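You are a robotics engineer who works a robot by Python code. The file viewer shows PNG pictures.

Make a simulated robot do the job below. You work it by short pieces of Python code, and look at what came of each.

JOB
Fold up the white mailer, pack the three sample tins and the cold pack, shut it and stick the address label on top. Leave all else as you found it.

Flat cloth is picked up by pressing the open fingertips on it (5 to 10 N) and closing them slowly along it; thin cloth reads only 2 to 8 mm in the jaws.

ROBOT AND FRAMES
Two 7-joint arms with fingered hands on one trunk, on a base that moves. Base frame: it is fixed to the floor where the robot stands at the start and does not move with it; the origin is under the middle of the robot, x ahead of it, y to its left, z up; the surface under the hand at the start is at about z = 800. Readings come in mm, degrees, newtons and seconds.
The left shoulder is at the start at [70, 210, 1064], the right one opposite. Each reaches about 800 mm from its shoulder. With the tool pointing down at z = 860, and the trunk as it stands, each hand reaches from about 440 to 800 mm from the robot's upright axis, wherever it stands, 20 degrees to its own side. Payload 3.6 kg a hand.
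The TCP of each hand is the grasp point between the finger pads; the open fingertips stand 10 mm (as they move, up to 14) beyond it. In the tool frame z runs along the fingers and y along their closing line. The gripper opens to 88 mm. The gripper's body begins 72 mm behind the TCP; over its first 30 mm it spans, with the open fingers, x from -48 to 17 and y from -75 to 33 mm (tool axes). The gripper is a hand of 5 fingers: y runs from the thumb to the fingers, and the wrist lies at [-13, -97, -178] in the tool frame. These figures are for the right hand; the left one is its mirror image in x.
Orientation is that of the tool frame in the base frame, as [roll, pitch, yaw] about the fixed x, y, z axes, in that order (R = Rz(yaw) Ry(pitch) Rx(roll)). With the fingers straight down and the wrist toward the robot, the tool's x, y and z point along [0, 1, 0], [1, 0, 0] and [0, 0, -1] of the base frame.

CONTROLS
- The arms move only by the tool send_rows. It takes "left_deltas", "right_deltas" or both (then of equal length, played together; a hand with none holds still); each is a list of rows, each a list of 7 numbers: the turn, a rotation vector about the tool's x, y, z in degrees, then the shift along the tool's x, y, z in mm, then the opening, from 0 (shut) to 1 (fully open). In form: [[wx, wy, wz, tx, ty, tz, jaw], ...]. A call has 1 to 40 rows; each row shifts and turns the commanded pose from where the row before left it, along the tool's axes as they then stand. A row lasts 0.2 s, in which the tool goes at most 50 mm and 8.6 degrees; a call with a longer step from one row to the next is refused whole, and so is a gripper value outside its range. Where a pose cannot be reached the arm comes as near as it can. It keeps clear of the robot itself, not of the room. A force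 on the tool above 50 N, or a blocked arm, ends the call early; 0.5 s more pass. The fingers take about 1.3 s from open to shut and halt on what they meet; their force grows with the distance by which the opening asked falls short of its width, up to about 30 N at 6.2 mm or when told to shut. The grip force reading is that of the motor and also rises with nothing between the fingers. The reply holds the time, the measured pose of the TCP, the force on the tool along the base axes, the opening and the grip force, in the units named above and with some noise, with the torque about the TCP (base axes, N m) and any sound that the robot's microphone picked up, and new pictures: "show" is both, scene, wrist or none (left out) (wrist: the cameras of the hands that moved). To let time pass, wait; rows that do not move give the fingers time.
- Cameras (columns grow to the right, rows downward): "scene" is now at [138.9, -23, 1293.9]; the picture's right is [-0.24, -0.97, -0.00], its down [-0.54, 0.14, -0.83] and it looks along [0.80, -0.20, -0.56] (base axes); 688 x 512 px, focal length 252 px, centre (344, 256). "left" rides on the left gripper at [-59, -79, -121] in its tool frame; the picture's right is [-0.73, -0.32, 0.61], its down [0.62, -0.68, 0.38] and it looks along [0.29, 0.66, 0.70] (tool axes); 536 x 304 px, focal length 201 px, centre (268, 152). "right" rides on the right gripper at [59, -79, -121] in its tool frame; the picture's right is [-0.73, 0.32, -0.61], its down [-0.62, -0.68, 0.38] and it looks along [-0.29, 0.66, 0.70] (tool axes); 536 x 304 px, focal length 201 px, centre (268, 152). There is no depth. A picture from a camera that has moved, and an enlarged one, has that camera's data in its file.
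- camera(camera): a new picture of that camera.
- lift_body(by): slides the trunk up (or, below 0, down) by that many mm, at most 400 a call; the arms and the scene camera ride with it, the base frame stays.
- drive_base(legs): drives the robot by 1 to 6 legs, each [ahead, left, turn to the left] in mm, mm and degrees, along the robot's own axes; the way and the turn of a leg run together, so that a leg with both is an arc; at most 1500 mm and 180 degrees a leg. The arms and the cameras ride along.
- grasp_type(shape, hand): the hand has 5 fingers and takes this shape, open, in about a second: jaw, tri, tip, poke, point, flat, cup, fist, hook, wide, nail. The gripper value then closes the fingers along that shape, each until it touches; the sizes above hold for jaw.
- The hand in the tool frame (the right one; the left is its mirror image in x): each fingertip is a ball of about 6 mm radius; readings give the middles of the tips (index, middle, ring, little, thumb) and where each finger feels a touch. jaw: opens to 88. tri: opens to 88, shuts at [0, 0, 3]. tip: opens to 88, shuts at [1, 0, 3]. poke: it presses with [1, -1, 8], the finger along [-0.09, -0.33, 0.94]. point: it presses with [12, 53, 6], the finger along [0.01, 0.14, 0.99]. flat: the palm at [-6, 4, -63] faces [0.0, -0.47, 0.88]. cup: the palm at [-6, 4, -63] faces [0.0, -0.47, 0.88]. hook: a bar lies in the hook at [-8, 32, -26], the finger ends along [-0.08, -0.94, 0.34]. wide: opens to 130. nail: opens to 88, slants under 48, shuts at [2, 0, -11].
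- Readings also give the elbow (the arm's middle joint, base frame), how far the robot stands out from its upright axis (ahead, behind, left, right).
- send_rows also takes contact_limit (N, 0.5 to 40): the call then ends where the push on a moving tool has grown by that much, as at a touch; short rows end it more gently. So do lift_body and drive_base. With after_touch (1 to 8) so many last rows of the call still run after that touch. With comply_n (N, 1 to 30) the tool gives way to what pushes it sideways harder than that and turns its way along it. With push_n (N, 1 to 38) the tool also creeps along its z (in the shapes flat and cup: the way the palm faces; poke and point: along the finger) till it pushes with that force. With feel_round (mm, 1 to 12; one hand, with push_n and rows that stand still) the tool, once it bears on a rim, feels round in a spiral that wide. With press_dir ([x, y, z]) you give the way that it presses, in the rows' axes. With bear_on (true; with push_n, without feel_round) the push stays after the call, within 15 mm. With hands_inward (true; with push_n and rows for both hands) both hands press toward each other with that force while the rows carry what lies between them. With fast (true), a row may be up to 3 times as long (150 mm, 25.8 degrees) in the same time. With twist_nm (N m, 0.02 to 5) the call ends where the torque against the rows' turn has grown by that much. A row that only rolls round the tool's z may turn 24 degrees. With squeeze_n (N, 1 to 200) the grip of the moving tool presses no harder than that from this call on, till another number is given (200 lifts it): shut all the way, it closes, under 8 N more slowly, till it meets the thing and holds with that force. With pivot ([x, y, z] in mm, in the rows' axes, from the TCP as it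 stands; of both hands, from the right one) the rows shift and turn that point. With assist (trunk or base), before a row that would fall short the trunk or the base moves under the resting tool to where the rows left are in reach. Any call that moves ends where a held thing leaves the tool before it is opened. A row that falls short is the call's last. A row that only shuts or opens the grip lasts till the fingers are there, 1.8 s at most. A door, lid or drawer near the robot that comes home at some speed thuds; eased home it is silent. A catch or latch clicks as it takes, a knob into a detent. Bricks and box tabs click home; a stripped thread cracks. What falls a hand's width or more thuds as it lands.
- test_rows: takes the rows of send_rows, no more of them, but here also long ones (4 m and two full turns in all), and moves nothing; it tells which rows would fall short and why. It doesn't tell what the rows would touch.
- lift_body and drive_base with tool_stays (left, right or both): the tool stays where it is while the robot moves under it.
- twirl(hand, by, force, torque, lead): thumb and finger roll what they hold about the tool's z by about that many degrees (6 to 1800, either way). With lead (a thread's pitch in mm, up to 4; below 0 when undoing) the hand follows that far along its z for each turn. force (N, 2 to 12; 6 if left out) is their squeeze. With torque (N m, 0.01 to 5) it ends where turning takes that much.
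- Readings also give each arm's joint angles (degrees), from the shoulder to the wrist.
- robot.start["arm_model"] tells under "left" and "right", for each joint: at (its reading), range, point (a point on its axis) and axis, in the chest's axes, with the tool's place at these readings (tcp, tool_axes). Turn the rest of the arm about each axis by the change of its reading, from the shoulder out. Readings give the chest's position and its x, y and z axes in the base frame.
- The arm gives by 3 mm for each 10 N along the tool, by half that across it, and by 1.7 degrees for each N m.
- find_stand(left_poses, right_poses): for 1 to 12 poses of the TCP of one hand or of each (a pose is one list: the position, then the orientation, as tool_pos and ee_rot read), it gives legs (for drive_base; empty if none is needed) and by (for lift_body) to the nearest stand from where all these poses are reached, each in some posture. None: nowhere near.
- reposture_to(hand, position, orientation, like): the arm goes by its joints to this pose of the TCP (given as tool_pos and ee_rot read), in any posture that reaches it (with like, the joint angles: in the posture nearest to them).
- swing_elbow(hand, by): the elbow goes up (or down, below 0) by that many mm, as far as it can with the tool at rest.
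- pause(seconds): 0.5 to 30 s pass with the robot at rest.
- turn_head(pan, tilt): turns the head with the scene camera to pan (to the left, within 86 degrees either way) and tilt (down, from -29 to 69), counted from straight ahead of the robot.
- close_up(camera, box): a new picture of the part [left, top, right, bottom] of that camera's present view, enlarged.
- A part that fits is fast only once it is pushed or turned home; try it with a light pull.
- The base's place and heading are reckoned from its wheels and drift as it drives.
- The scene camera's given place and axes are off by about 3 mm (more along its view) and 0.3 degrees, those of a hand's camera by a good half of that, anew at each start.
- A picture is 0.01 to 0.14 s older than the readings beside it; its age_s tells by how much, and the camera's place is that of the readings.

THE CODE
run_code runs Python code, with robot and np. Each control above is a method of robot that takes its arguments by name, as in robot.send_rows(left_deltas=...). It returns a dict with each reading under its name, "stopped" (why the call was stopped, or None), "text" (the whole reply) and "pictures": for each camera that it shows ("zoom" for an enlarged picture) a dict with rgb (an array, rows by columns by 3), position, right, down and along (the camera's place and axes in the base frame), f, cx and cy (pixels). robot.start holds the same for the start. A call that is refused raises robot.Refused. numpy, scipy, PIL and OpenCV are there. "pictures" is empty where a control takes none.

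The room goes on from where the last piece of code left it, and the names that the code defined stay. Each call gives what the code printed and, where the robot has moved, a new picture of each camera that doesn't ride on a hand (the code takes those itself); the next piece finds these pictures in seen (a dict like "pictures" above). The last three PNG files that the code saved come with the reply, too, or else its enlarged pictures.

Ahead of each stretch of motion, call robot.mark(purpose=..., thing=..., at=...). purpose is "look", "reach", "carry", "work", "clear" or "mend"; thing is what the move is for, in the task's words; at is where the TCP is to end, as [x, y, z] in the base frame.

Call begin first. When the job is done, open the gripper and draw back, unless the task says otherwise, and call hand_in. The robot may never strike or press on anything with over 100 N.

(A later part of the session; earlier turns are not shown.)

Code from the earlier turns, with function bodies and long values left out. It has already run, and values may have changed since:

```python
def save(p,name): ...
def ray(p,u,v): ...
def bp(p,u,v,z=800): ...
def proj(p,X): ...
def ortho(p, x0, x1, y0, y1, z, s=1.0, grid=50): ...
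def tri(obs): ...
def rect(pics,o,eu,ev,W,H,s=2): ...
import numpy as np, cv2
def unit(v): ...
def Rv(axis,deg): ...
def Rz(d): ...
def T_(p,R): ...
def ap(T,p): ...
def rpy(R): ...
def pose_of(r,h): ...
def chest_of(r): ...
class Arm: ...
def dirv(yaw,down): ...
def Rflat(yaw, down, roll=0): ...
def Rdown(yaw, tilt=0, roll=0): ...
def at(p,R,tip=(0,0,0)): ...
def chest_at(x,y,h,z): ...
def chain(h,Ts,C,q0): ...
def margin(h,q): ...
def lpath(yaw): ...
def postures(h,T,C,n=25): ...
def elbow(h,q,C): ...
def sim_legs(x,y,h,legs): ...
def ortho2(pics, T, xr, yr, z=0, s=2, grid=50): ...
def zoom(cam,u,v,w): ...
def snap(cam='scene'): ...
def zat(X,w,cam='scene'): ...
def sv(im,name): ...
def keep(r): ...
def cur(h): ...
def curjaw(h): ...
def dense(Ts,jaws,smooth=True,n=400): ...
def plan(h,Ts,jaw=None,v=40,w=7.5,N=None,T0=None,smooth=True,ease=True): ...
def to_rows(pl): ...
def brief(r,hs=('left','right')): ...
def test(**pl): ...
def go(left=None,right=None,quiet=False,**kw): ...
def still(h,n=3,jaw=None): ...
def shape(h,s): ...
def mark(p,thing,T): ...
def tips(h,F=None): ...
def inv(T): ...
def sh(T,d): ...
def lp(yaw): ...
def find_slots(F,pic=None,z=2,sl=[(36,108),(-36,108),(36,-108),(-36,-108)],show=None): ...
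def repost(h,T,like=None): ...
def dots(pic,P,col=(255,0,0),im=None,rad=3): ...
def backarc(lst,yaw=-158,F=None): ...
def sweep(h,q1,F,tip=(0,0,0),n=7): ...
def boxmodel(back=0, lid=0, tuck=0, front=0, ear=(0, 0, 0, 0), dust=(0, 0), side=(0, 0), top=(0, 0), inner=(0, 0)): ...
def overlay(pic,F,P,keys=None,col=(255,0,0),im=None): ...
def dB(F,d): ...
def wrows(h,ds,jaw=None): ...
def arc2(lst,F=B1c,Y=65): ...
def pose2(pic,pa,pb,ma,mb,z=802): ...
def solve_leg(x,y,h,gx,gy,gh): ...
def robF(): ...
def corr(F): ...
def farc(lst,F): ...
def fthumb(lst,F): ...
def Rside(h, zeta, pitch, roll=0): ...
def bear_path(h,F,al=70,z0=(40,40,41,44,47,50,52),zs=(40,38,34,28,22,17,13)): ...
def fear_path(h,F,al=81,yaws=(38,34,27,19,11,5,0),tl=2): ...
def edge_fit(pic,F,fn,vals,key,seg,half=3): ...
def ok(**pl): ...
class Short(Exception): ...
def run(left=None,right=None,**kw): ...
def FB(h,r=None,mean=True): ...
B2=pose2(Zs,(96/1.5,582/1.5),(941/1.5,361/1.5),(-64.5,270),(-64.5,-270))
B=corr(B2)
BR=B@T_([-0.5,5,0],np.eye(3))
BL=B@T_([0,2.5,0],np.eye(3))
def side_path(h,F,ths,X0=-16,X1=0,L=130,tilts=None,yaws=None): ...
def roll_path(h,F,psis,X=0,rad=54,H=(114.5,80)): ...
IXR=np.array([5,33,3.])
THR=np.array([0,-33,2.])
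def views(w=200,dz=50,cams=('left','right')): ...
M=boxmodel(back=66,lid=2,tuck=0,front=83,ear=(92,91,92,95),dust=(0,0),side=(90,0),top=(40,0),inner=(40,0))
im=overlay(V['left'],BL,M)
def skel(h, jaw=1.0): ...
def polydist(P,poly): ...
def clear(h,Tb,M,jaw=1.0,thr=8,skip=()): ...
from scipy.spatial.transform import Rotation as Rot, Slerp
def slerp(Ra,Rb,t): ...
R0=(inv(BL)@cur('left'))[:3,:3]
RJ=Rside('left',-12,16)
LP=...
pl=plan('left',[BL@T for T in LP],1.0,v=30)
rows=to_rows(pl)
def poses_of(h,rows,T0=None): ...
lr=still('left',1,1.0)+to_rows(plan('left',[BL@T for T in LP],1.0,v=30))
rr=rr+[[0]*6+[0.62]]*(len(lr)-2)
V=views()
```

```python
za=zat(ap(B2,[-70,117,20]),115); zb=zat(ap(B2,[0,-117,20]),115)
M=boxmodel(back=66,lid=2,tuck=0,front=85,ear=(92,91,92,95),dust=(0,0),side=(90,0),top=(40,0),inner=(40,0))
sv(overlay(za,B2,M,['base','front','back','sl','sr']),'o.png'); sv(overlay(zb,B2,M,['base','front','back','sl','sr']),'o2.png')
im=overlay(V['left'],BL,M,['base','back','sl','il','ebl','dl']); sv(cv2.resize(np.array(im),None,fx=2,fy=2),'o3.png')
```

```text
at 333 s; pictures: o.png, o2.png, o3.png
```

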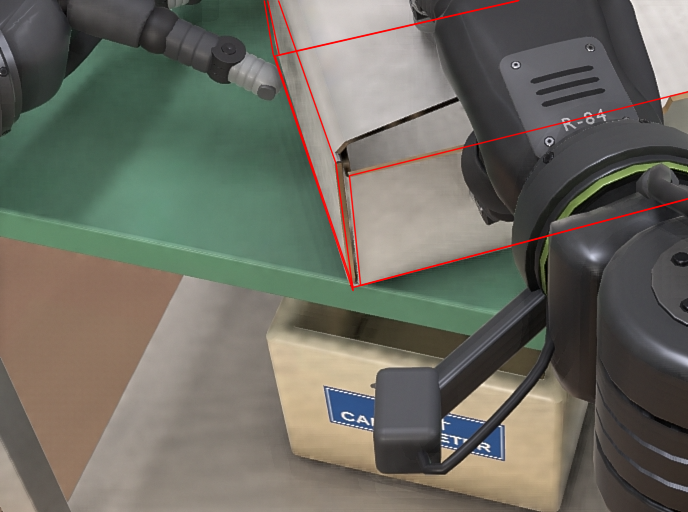

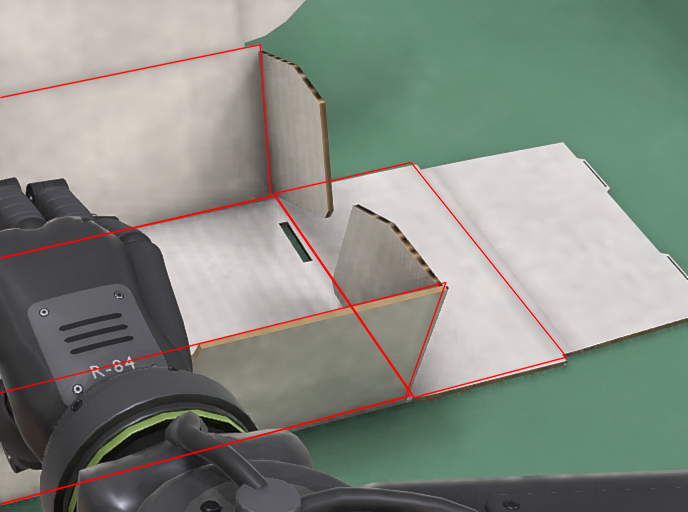

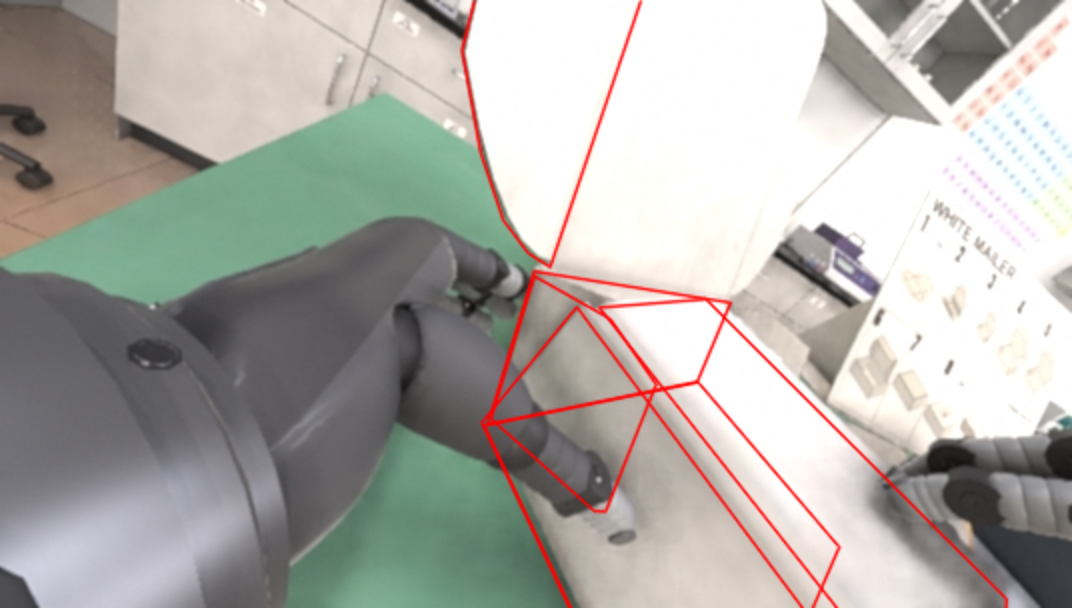

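```python
def setB(F):
    global B2,B,BR,BL
    B2=F; B=corr(B2); BR=sh(B,[-0.5,5,0]); BL=sh(B,[0,2.5,0])
Bo=(B2.copy(),B.copy(),BR.copy(),BL.copy())
D=T_([1,-2.3,0],Rz(-1.0))
setB(B2@D)
print(np.round(inv(Bo[2]@D)@BR,2))
print(tips('left',BL)); print(tips('right',BR))
Ts=[BL@T_([52,117,47.5],RJ),BL@T_([31,116,47.5],RJ)]
mark('work','back wall of the mailer',Ts[-1])
r=run(left=plan('left',Ts,1.0,v=6),contact_limit=5)
print(tips('left',BL)); print(tips('right',BR)); print(FB('left'),FB('right'))
V=views()
```

```text
[[ 1.  -0.   0.  -0.8]
 [-0.   1.   0.  -9.8]
 [ 0.   0.   1.   0. ]
 [ 0.   0.   0.   1. ]]
[[106.3 116.4  51.8]
 [106.2 118.4  38.1]
 [108.7 125.3  25.6]
 [111.4 143.7  16.3]
 [ 10.  137.   47. ]]
[[-29.   79.9  98.1]
 [-28.6  63.3  95.9]
 [-29.7  51.6 100.6]
 [-34.7  37.7 108.6]
 [-79.8  73.1  55.2]]
t 335.6 stopped: None
 left pos [847.7, -665.4, 847.5] rot [179.3, 74.0, -80.5] F [-1.7, -3.6, 0.7] M [-0.02, 0.01, -0.06] open 80.6 grip 0.0 q [54.0, 51.9, -73.6, 96.8, 110.1, -3.7, 36.3]
   left_touch: [[-5.8, 38.4, -8.5], -, -, -, [-1.3, -50.0, 5.7]]
   right_touch: [-, [-13.0, 33.3, 10.4], -, -, [-1.1, -31.2, 5.6]]
   left joints allow a turn about the tool's z of: [0.0, 0.0]
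[[ 78.7 101.5  52.1]
 [ 78.7 103.5  38.4]
 [ 81.3 110.3  25.9]
 [ 84.5 128.7  16.6]
 [-18.1 123.7  47.3]]
[[-29.4  80.5  96.8]
 [-28.2  65.   95.8]
 [-30.1  52.1  99.3]
 [-35.1  38.2 107.3]
 [-82.   73.6  53.7]]
[2.9 2.7 0.7] [-3.2  0.2  0. ]
at 336 s; pictures: scene, z.png, l.png, r.png
```

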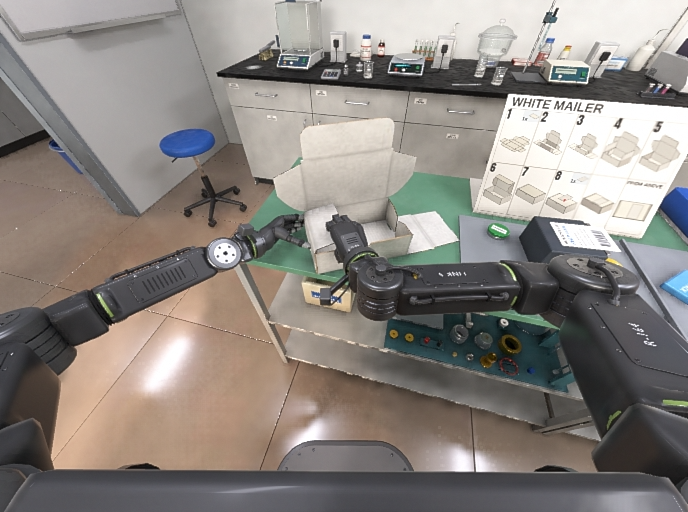

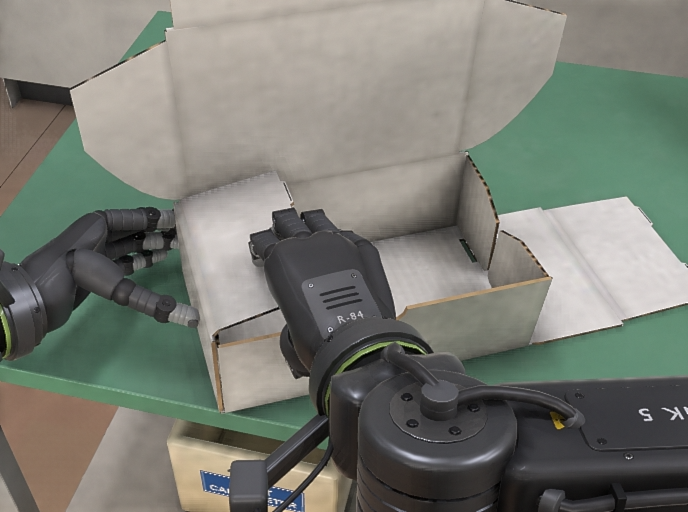

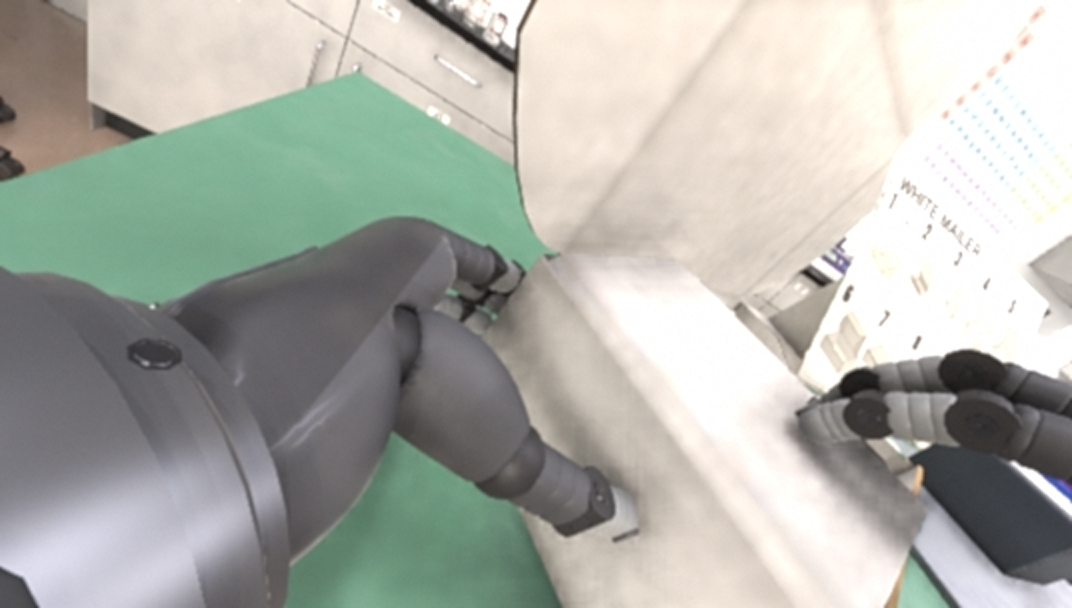

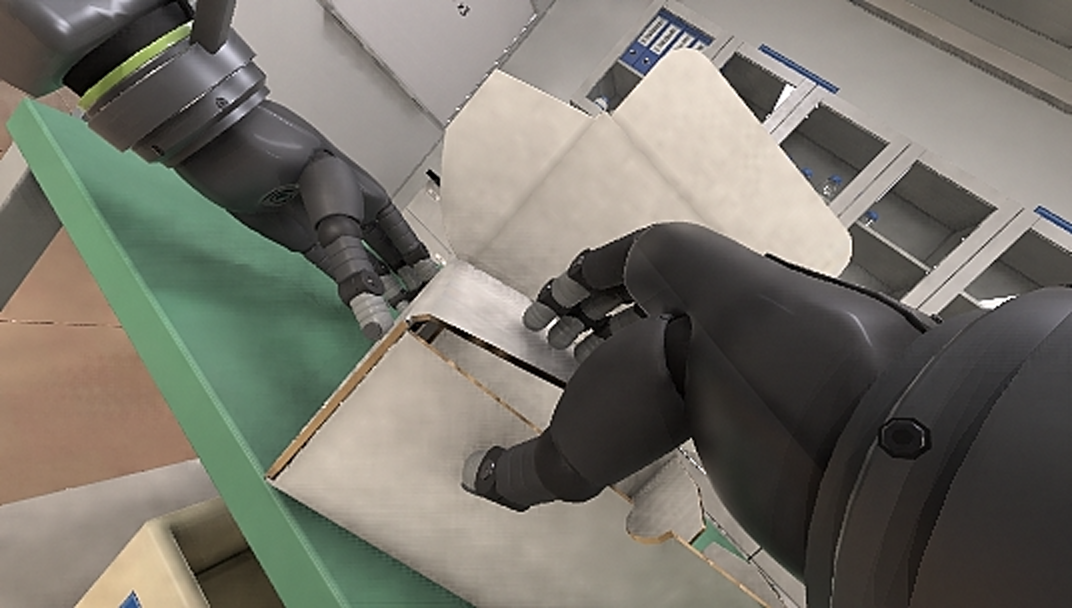

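```python
def setB(F):
    global B2,B,BR,BL
    B2=F; B=corr(B2); BR=B@T_([-0.5,5,0],np.eye(3)); BL=B@T_([0,2.5,0],np.eye(3))
setB(Bo[0]); print(np.round(inv(Bo[2])@BR,2)[:3,3],np.round(inv(Bo[3])@BL,2)[:3,3])
setB(Bo[0]@T_([-3,-5,0],Rz(-4)))
za=zat(ap(B2,[-70,117,20]),115); zb=zat(ap(B2,[0,-150,20]),115)
M=boxmodel(back=90,lid=2,tuck=0,front=86,ear=(90,91,90,95),dust=(0,0),side=(90,0),top=(40,0),inner=(44,0))
sv(overlay(za,B2,M,['base','front','back','sl','sr','il']),'o.png'); sv(overlay(zb,B2,M,['base','front','back','sl','sr','ir']),'o2.png')
sv(overlay(V['z'],B2,M),'o3.png')
```

```text
[0. 0. 0.] [0. 0. 0.]
at 336 s; pictures: o.png, o2.png, o3.png
```

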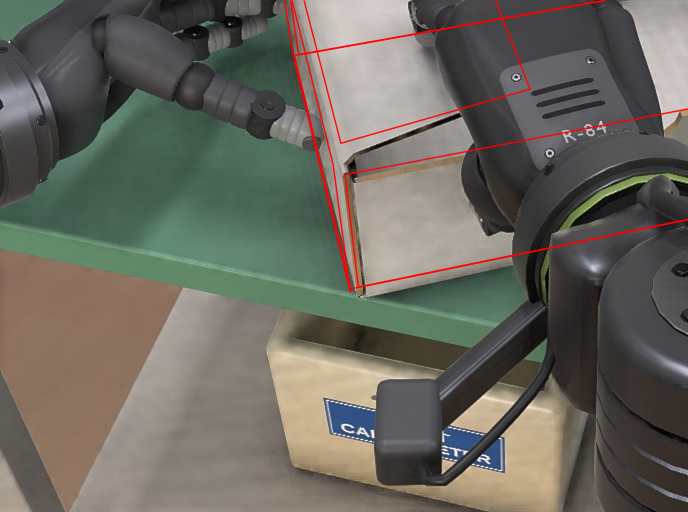

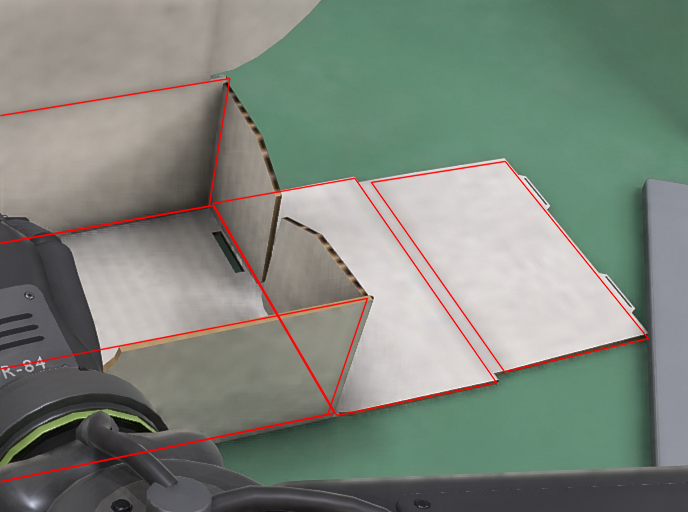

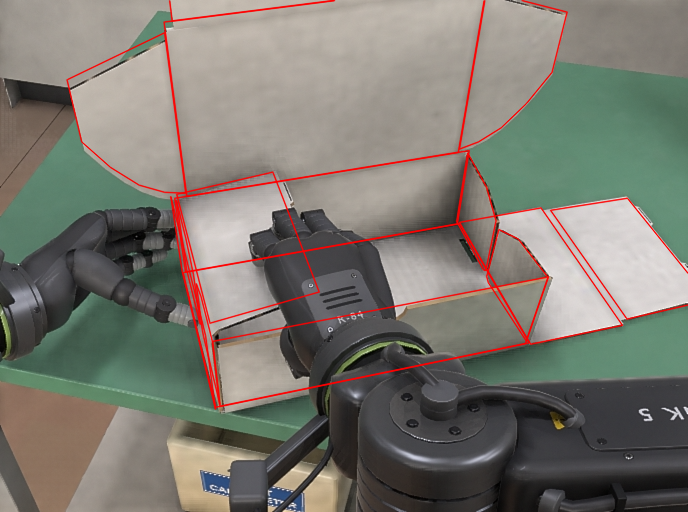

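```python
F=pose2(za,(363,296),(363,296),(-72,116),(-72,-116),z=800) if False else None
a=bp(za,363,296,800); b=bp(zb,337,414,801); c=bp(zb,506,159,802); d=bp(zb,648,336,802); e=bp(zb,229,252,802)
for p in (a,b,c,d,e): print(np.round(ap(inv(B2),p),1))
def fit2(obs,mod):
    obs=np.array(obs)[:,:2]; mod=np.array(mod,float); a=obs-obs.mean(0); b=mod-mod.mean(0)
    th=np.degrees(np.arctan2((b[:,0]*a[:,1]-b[:,1]*a[:,0]).sum(),(a*b).sum())); t=obs.mean(0)-Rz(th)[:2,:2]@mod.mean(0)
    F=T_([t[0],t[1],800],Rz(th)); print('res',np.round(obs-(mod@Rz(th)[:2,:2].T+t),1).tolist()); return F
F=fit2([a,b,c,d,e],[(-71,116),(-71,-117),(65,-270),(-64,-270),(36.8,-110.5)])
print(np.round(inv(Bo[0])@F,3)); setB(F)
print(tips('left',BL)); print(tips('right',BR)); print(np.round(inv(BR)@cur('right'),2))
M=boxmodel(back=90,lid=2,tuck=0,front=86,ear=(90,91,90,95),dust=(0,0),side=(90,0),top=(40,0),inner=(44,0))
sv(overlay(V['z'],B2,M),'o3.png')
im=overlay(V['right'],BR,M,['base','front','sl','il']); sv(cv2.resize(np.array(im),None,fx=2,fy=2),'o2.png')
zl=zoom('left',300,150,180); sv(zl['rgb'],'zl.png')
```

```text
[-73.6 112.9   0. ]
[ -70.3 -118.2    1. ]
[  65.7 -270.9    2. ]
[ -63.3 -270.4    2. ]
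[  36.2 -111.7    2. ]
res [[-0.0, 1.4], [-0.8, -0.8], [0.1, 0.3], [0.6, -1.2], [0.1, 0.3]]
[[ 1.   0.1  0.  -4.3]
 [-0.1  1.   0.  -6.1]
 [ 0.   0.   1.   0. ]
 [ 0.   0.   0.   1. ]]
[[ 78.4 104.2  52.1]
 [ 78.2 106.2  38.4]
 [ 80.6 113.1  25.9]
 [ 82.9 131.6  16.6]
 [-19.4 122.1  47.3]]
[[-28.7  73.3  96.8]
 [-26.7  57.9  95.8]
 [-28.   45.   99.3]
 [-32.4  30.8 107.3]
 [-80.8  64.2  53.7]]
[[ -0.1   0.8   0.6 -55.2]
 [  1.    0.1   0.1  65.6]
 [  0.    0.7  -0.8  77.4]
 [  0.    0.    0.    1. ]]
at 336 s; pictures: o3.png, o2.png, zl.png
```

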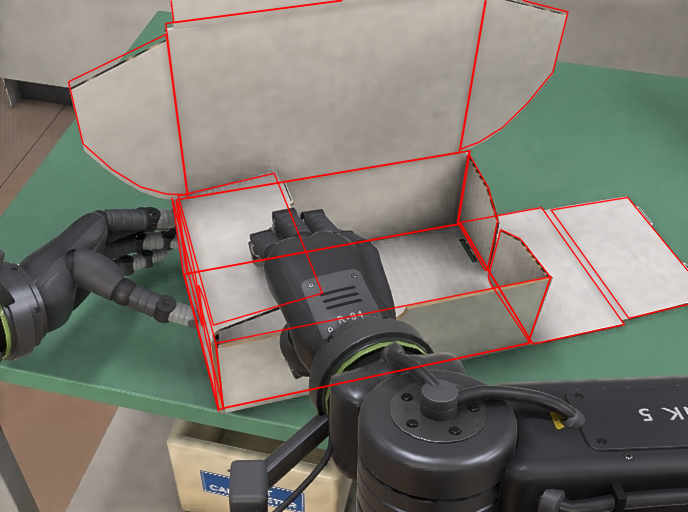

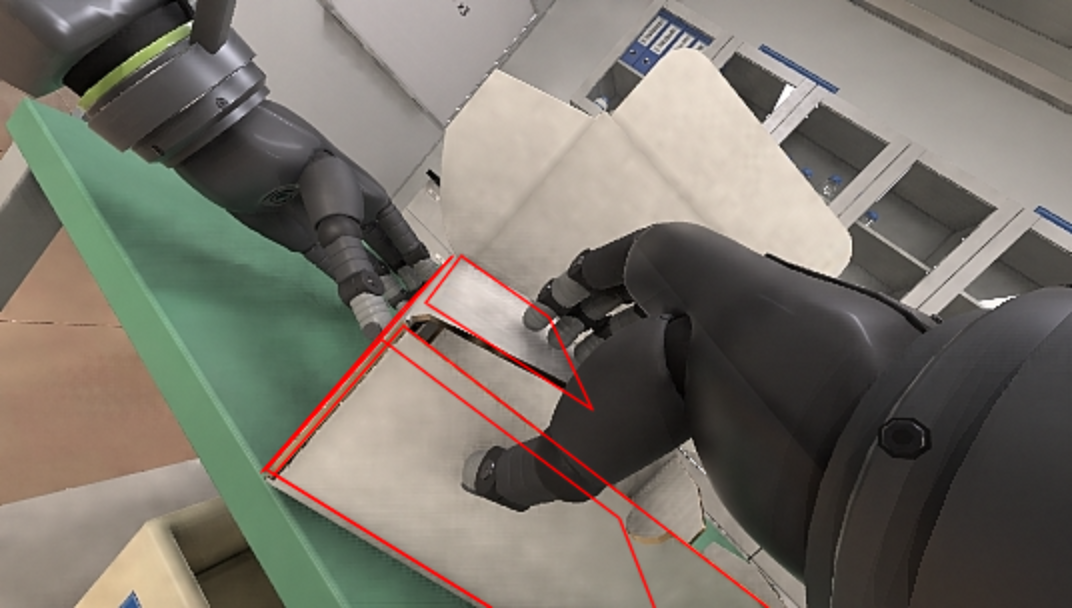

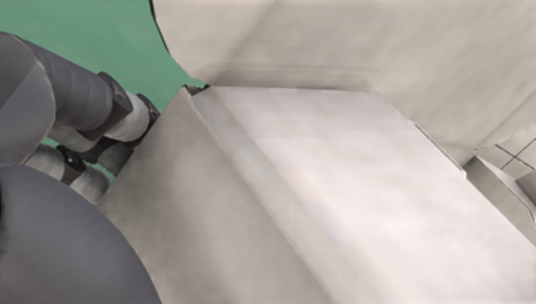

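```python
def hinge(ps): a=np.radians(ps/2); return np.array([117.5-6.5*np.sin(a),76+6.5*np.cos(a)])
def Rtr(yaw,tilt,lean):
    # tool down, y toward yaw, tilted; lean>0: the tips lead to +Y
    return Rot.from_euler('x',lean,degrees=True).as_matrix()@Rdown(yaw,tilt)
print(np.round(Rtr(0,20,10),2))
def push_path(psis):
    out=[]
    for ps in psis:
        a=np.radians(ps); H=hinge(ps); rad=np.interp(ps,[85,130,180],[41,46,47])
        tilt=np.interp(ps,[85,110,135,160],[40,30,19,12]); lean=np.interp(ps,[110,135,165],[0,6,14])
        R=Rtr(np.interp(ps,[85,130],[3,0]),tilt,lean)
        p=np.array([0,H[0]-rad*np.sin(a)+7*np.cos(a),H[1]+rad*np.cos(a)+7*np.sin(a)])
        T=at(p,R,IXR); th=ap(T,THR); T[0,3]+=np.interp(ps,[85,135,165],[-80,-80,-83])-th[0]; out.append(T)
    return out
PS=[92,105,120,135,150,162,172,180]
PP=push_path(PS)
for ps,T in zip(PS,PP):
    M=boxmodel(back=90,lid=2,tuck=0,front=88,ear=(90,91,90,95),dust=(0,0),side=(90,0),top=(ps/2,0),inner=(ps/2,0))
    print(ps,np.round(T[:3,3]),np.round(ap(T,IXR)),np.round(ap(T,THR)),clear('right',T,M,0.62,thr=6))
pl=plan('right',[BR@T for T in PP],0.62,v=7); print(len(pl[0]),ok(right=pl))
```

```text
[[ 0.   0.9  0.3]
 [ 1.  -0.1  0.2]
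 [ 0.2  0.3 -0.9]]
92 [-55.  65.  68.] [-27.  71.  86.] [-80.  63.  47.] ['front/th:2', 'il/md:0']
105 [-53.  63.  61.] [-24.  69.  76.] [-80.  62.  41.] ['front/th:2', 'il/ix:0']
120 [-51.  65.  51.] [-20.  69.  63.] [-80.  65.  35.] ['front/th:2', 'il/ix:0']
135 [-49.  70.  42.] [-17.  74.  51.] [-80.  71.  30.] ['front/th:2', 'il/ix:0']
150 [-50.  78.  35.] [-17.  82.  41.] [-82.  80.  24.] ['front/th:4', 'il/ix:0']
162 [-51.  86.  30.] [-18.  90.  35.] [-83.  88.  21.] ['front/th:5', 'il/ix:0']
172 [-51.  94.  26.] [-18.  98.  31.] [-83.  96.  17.] ['front/th:5', 'il/ix:-0']
180 [-51. 100.  24.] [-18. 104.  29.] [-83. 102.  15.] ['front/th:5', 'efl/ix:3', 'il/ix:-0']
13 True
at 336 s; pictures: scene
```

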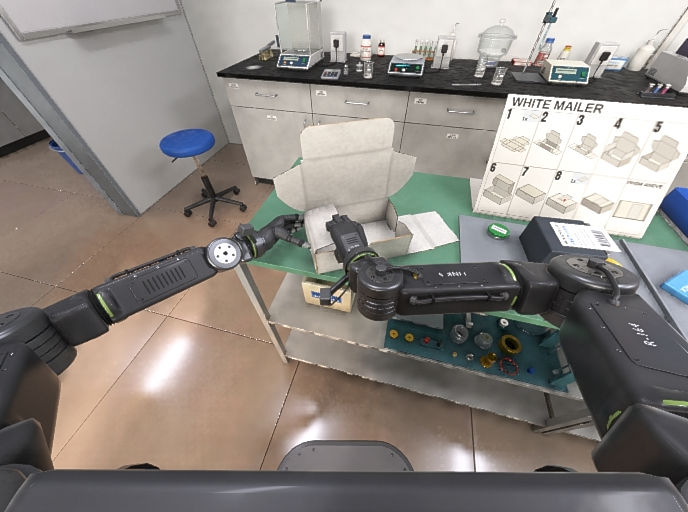

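```python
mark('work','left inner wall of the mailer',BR@PP[-1])
r=run(right=plan('right',[BR@T for T in PP[:5]],0.62,v=7),contact_limit=9)
print(tips('left',BL)); print(tips('right',BR)); print(FB('left'),FB('right'))
V=views()
```

```text
t 339.1 stopped: None
 right pos [910.1, -604.7, 834.5] rot [165.2, -10.1, -70.7] F [-0.4, 1.8, 1.5] M [-0.03, 0.01, -0.09] open 55.5 grip 0.1 q [69.4, 26.9, -83.9, 113.8, 23.7, -71.2, 81.9]
   left_touch: [[-5.5, 43.2, 0.7], -, -, -, [-3.1, -51.1, 6.2]]
   right_touch: [[7.4, 36.2, 9.8], -, -, -, -]
   right joints allow a turn about the tool's z of: [130.0, -50.0]
[[ 75.5 103.4  52.9]
 [ 76.8 105.9  38.7]
 [ 79.2 112.9  26.2]
 [ 81.7 131.3  16.9]
 [-19.2 123.1  46.8]]
[[-14.1  80.9  40.4]
 [-14.4  66.8  38.4]
 [-15.8  52.9  39.3]
 [-17.3  37.7  46.3]
 [-80.2  79.   22.9]]
[ 0.9  3.5 -0.6] [-0.2 -1.8  1.5]
at 340 s; pictures: scene, z.png, l.png, r.png
```

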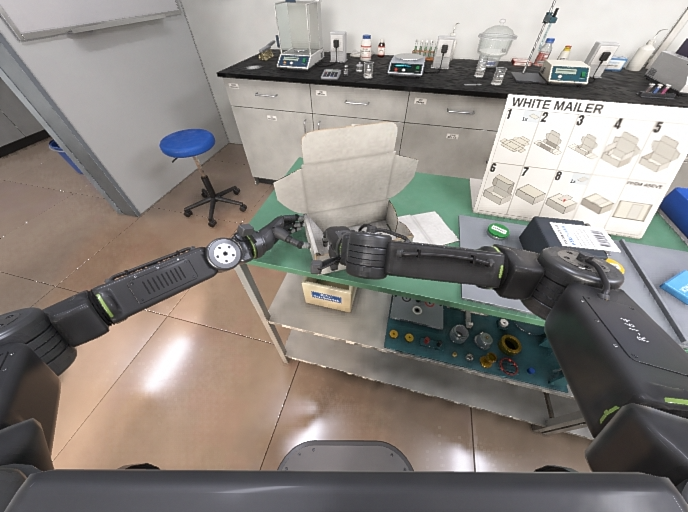

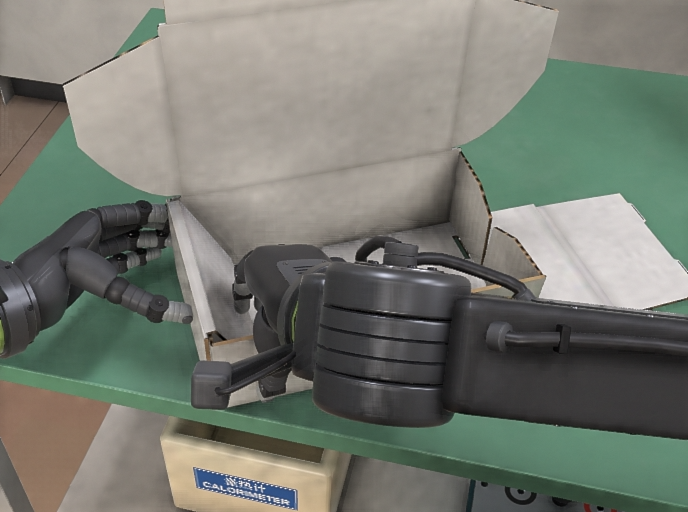

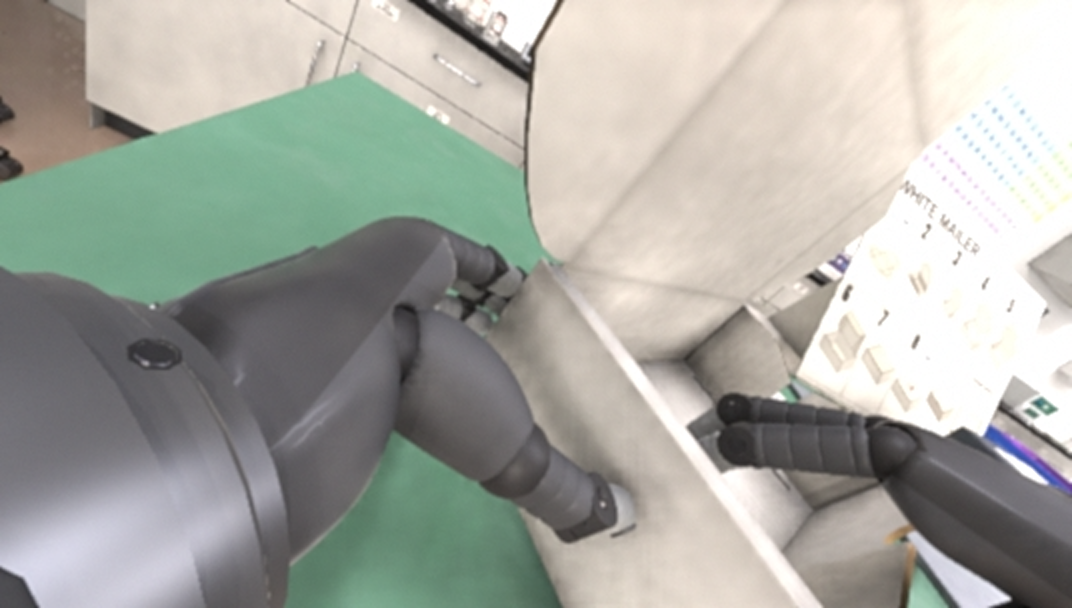

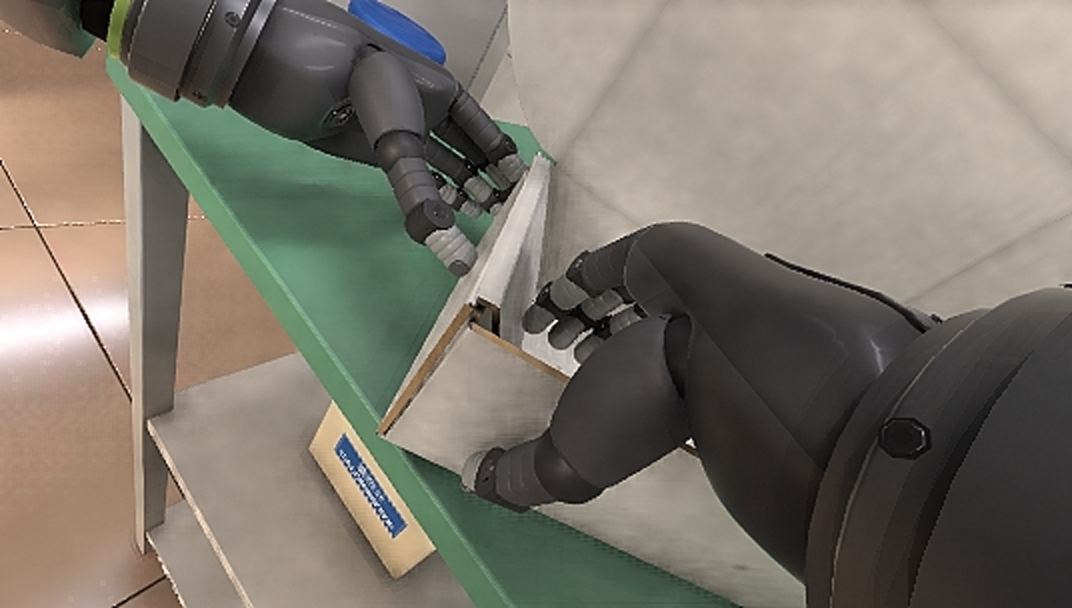

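```python
Tx=PP[-1].copy(); Tx[1,3]+=4
r=run(right=plan('right',[BR@T for T in PP[5:]+[Tx]],0.62,v=5),contact_limit=10)
print(r['text'].split('left_tool_pos')[0]); print([ (k,v) for k,v in r.items() if 'sound' in k or 'hear' in k])
print(tips('left',BL)); print(tips('right',BR)); print(FB('left'),FB('right'))
V=views()
```

```text
t 344.1 stopped: stopped in row 7 (right hand): the force on the tool changed by as much as was asked; the commanded pose now lies on the row's line, as far along as the tool got
 right pos [916.9, -613.9, 830.5] rot [167.7, -13.4, -70.6] F [-2.2, 4.1, 0.5] M [0.02, 0.03, -0.21] open 54.5 grip 0.0 q [68.9, 26.2, -83.5, 112.7, 26.4, -69.2, 82.9]
   left_touch: [[-5.9, 34.5, 4.9], -, -, -, [-1.8, -51.4, 4.6]]
   right_touch: [[7.5, 35.1, 9.0], -, -, -, [0.5, -28.8, 3.0]]
   right joints allow a turn about the tool's z of: [140.0, -50.0]
   stopped in row 7 (right hand): the force on the tool changed by as much as was asked; the commanded pose now lies on the row's line, as far along as the tool got
time_s: 344.1

[]
[[ 68.3 104.3  51.7]
 [ 76.2 107.6  39.1]
 [ 78.6 114.6  26.6]
 [ 81.1 133.   17.3]
 [-20.6 127.   48. ]]
[[-18.6  91.3  36. ]
 [-17.4  77.9  32.4]
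 [-18.7  64.   32.5]
 [-19.7  48.4  38.7]
 [-84.9  90.   22. ]]
[-1.5  5.1 -0.8] [ 0.7 -4.6  0.5]
at 345 s; pictures: scene, z.png, l.png, r.png
```

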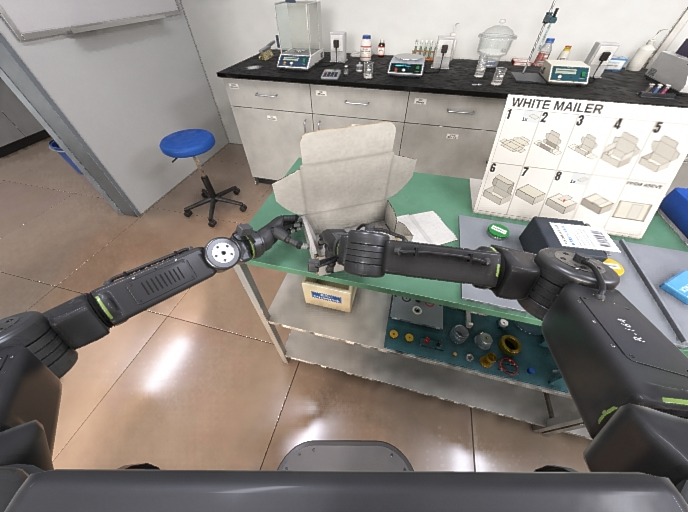

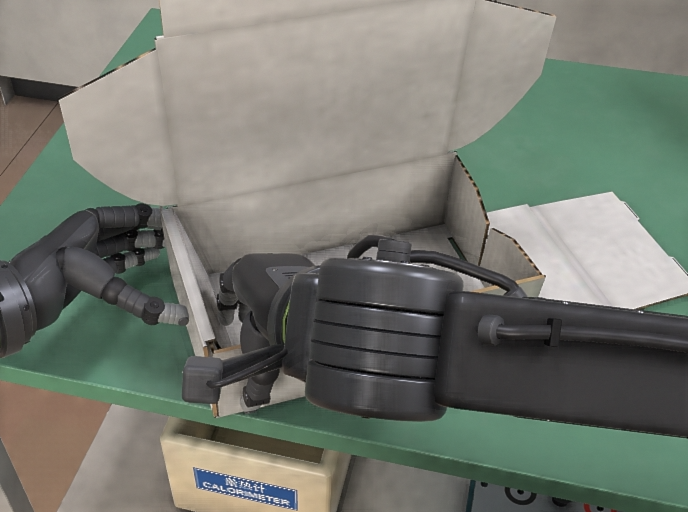

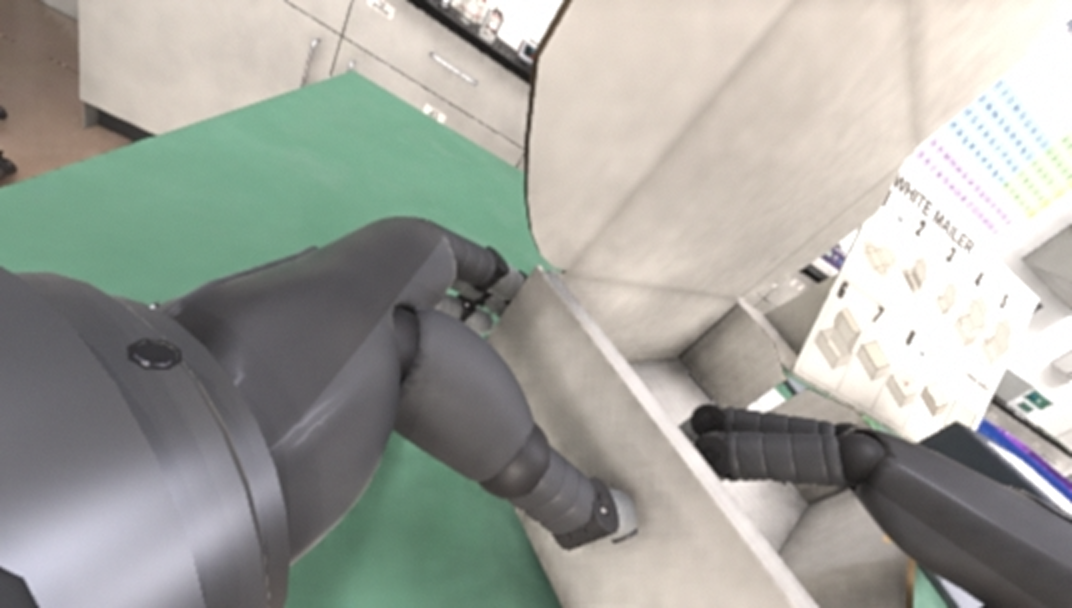

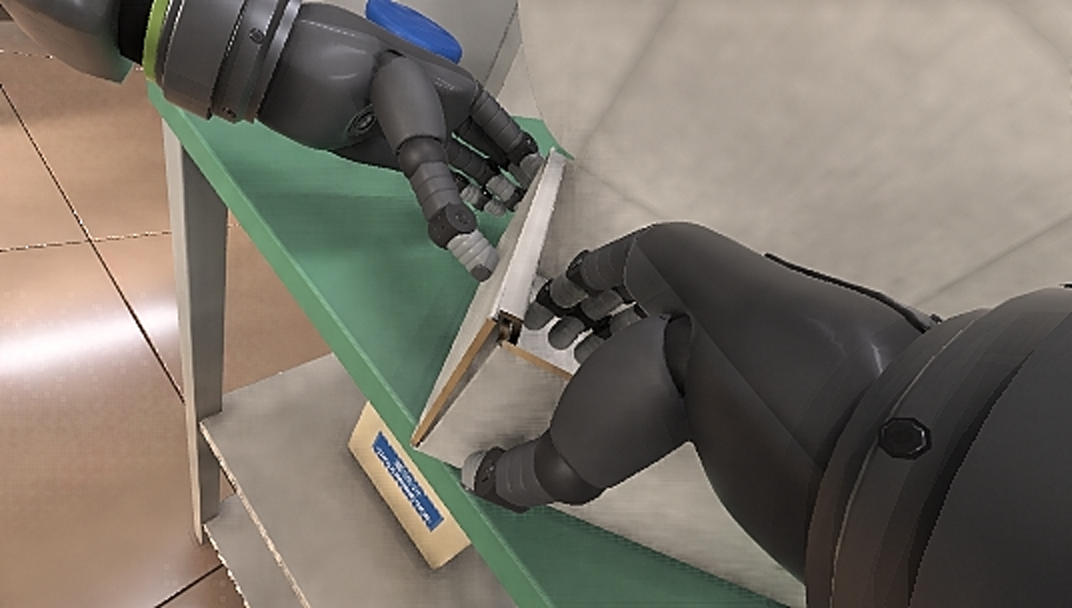

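```python
za=zat(ap(B2,[-10,110,40]),115); sv(za['rgb'],'z.png')
zr=zoom('right',260,150,130); sv(cv2.resize(zr['rgb'],None,fx=2,fy=2,interpolation=cv2.INTER_CUBIC),'r.png')
zr2=zoom('right',240,190,130); sv(cv2.resize(zr2['rgb'],None,fx=2,fy=2,interpolation=cv2.INTER_CUBIC),'r2.png')
print(r['text'])
```

```text
time_s: 344.1
left_tool_pos: [850.2, -666.7, 848.3]
left_ee_rot: [179.9, 73.9, -80.7]
left_force: [3.1, -4.3, -0.8]
left_torque: [0.03, 0.02, -0.26]
left_opening: 76.3
left_finger_force: 0.1
left_shape: jaw
left_fingertips: [[-4.8, 41.4, 4.5], [8.6, 48.5, 3.5], [22.6, 49.6, 0.0], [36.7, 48.8, -15.3], [0.5, -50.2, -0.6]]
left_touch: [[-5.9, 34.5, 4.9], -, -, -, [-1.8, -51.4, 4.6]]
left_joint angles: [52.0, 51.9, -70.8, 96.9, 110.6, -5.7, 34.7]
left_elbow: [1216.2, -980.4, 943.2]
right_tool_pos: [916.9, -613.9, 830.5]
right_ee_rot: [167.7, -13.4, -70.6]
right_force: [-2.2, 4.1, 0.5]
right_torque: [0.02, 0.03, -0.21]
right_opening: 54.5
right_finger_force: 0.0
right_shape: jaw
right_fingertips: [[5.0, 33.1, 2.7], [-8.8, 34.2, 3.3], [-22.3, 33.8, -0.2], [-36.1, 34.9, -9.8], [0.1, -34.5, 1.4]]
right_touch: [[7.5, 35.1, 9.0], -, -, -, [0.5, -28.8, 3.0]]
right_joint angles: [68.9, 26.2, -83.5, 112.7, 26.4, -69.2, 82.9]
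right_elbow: [1061.2, -232.8, 965.5]
right joints allow a turn about the tool's z of: [140.0, -50.0]
trunk travel left (down, up): [-601.0, 339.0]
robot x, y, heading: [1422.7, -530.4, -175.4]
stands out: [645.0, 267.0, 509.0, 379.0]
chest position: [1422.1, -527.0, 1064.8]
chest axes: [[-0.9969, -0.0782, -0.0029], [0.0782, -0.9969, -0.0006], [-0.0029, -0.0009, 1.0]]
head pan, tilt: [-0.1, 48.1]
stopped in row 7 (right hand): the force on the tool changed by as much as was asked; the commanded pose now lies on the row's line, as far along as the tool got
at 348 s; pictures: z.png, r.png, r2.png
```

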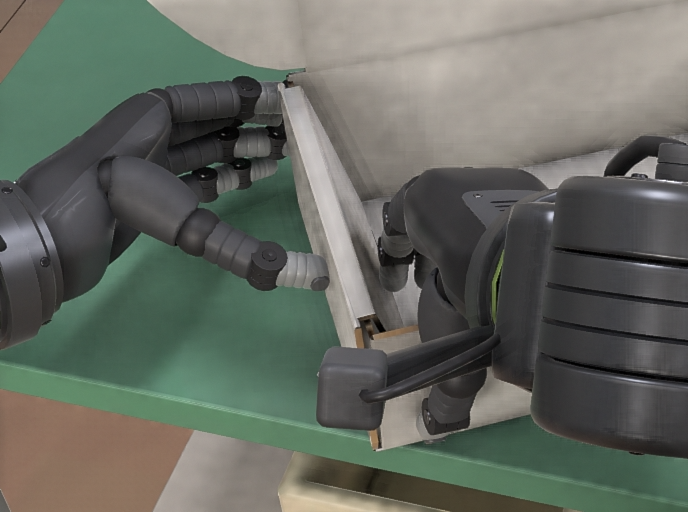

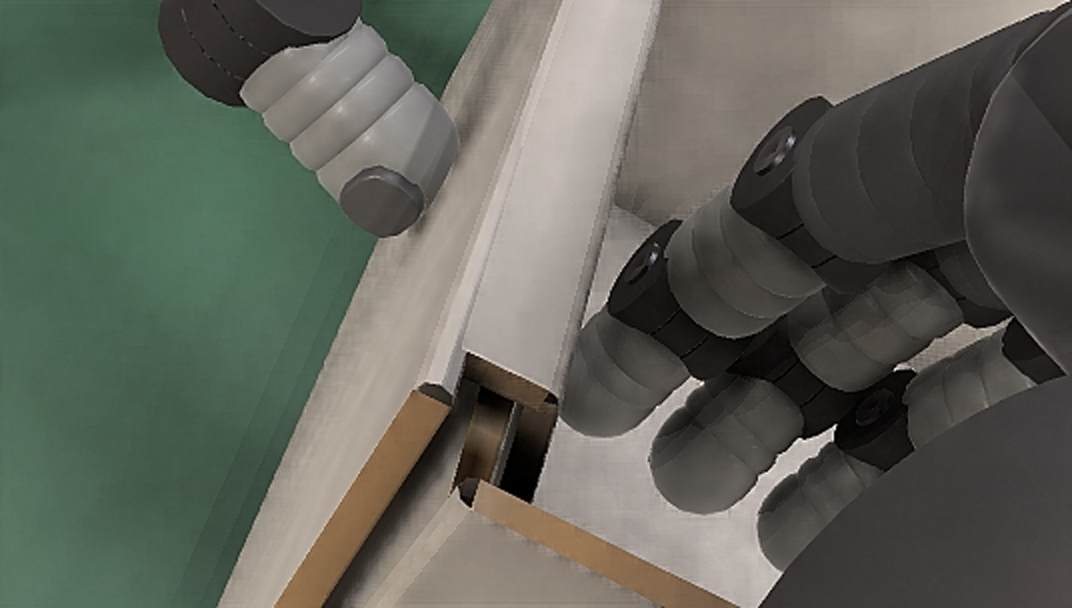

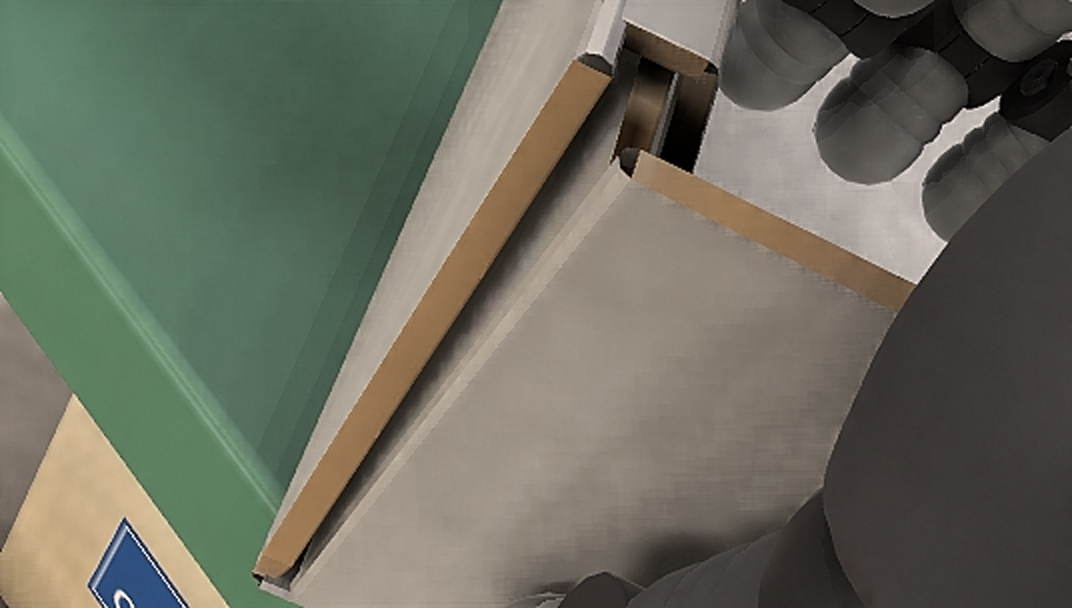

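```python
def snd(r):
    t=r['text']; 
    for ln in t.split('\n'):
        if any(w in ln.lower() for w in ('click','sound','hear','thud','crack')): print('SOUND:',ln)
rr=wrows('right',[dB(B,[0.2,2.5,-0.7])]*8,0.62)
r=run(right=rr,contact_limit=14); snd(r)
print(tips('left',BL)); print(tips('right',BR)); print(FB('left'),FB('right'))
za=zat(ap(B2,[-10,110,40]),115); sv(za['rgb'],'z.png')
zr=zoom('right',250,160,200); sv(cv2.resize(zr['rgb'],None,fx=2,fy=2,interpolation=cv2.INTER_CUBIC),'r.png')
p=snap('left'); sv(cv2.resize(p['rgb'],None,fx=2,fy=2,interpolation=cv2.INTER_CUBIC),'l.png')
```

```text
t 352.6 stopped: stopped in row 8 (right hand): the force on the tool changed by as much as was asked; the commanded pose now lies on the row's line, as far along as the tool got
 right pos [919.4, -625.7, 829.1] rot [167.1, -13.4, -71.3] F [-1.0, 7.4, 1.2] M [-0.06, 0.0, -0.3] open 53.5 grip 0.1 q [68.1, 23.8, -83.4, 111.9, 24.3, -71.1, 84.1]
   left_touch: [[-6.2, 42.3, 3.9], -, -, -, [0.0, -50.3, 4.4]]
   right_touch: [[9.6, 35.5, 8.8], -, -, -, [1.6, -29.3, 3.1]]
   right joints allow a turn about the tool's z of: [140.0, -50.0]
   stopped in row 8 (right hand): the force on the tool changed by as much as was asked; the commanded pose now lies on the row's line, as far along as the tool got
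[[ 72.3 108.3  55.4]
 [ 75.  109.5  41.4]
 [ 77.6 116.4  28.9]
 [ 80.6 134.8  19.7]
 [-19.8 130.6  48.9]]
[[-16.8 105.1  33.6]
 [-16.   89.4  31.4]
 [-17.4  75.5  31.5]
 [-18.7  59.9  37.6]
 [-82.6 103.   20.5]]
[ 0.7  7.4 -2.2] [-1.6 -7.3  1.2]
at 354 s; pictures: scene, z.png, r.png, l.png
```

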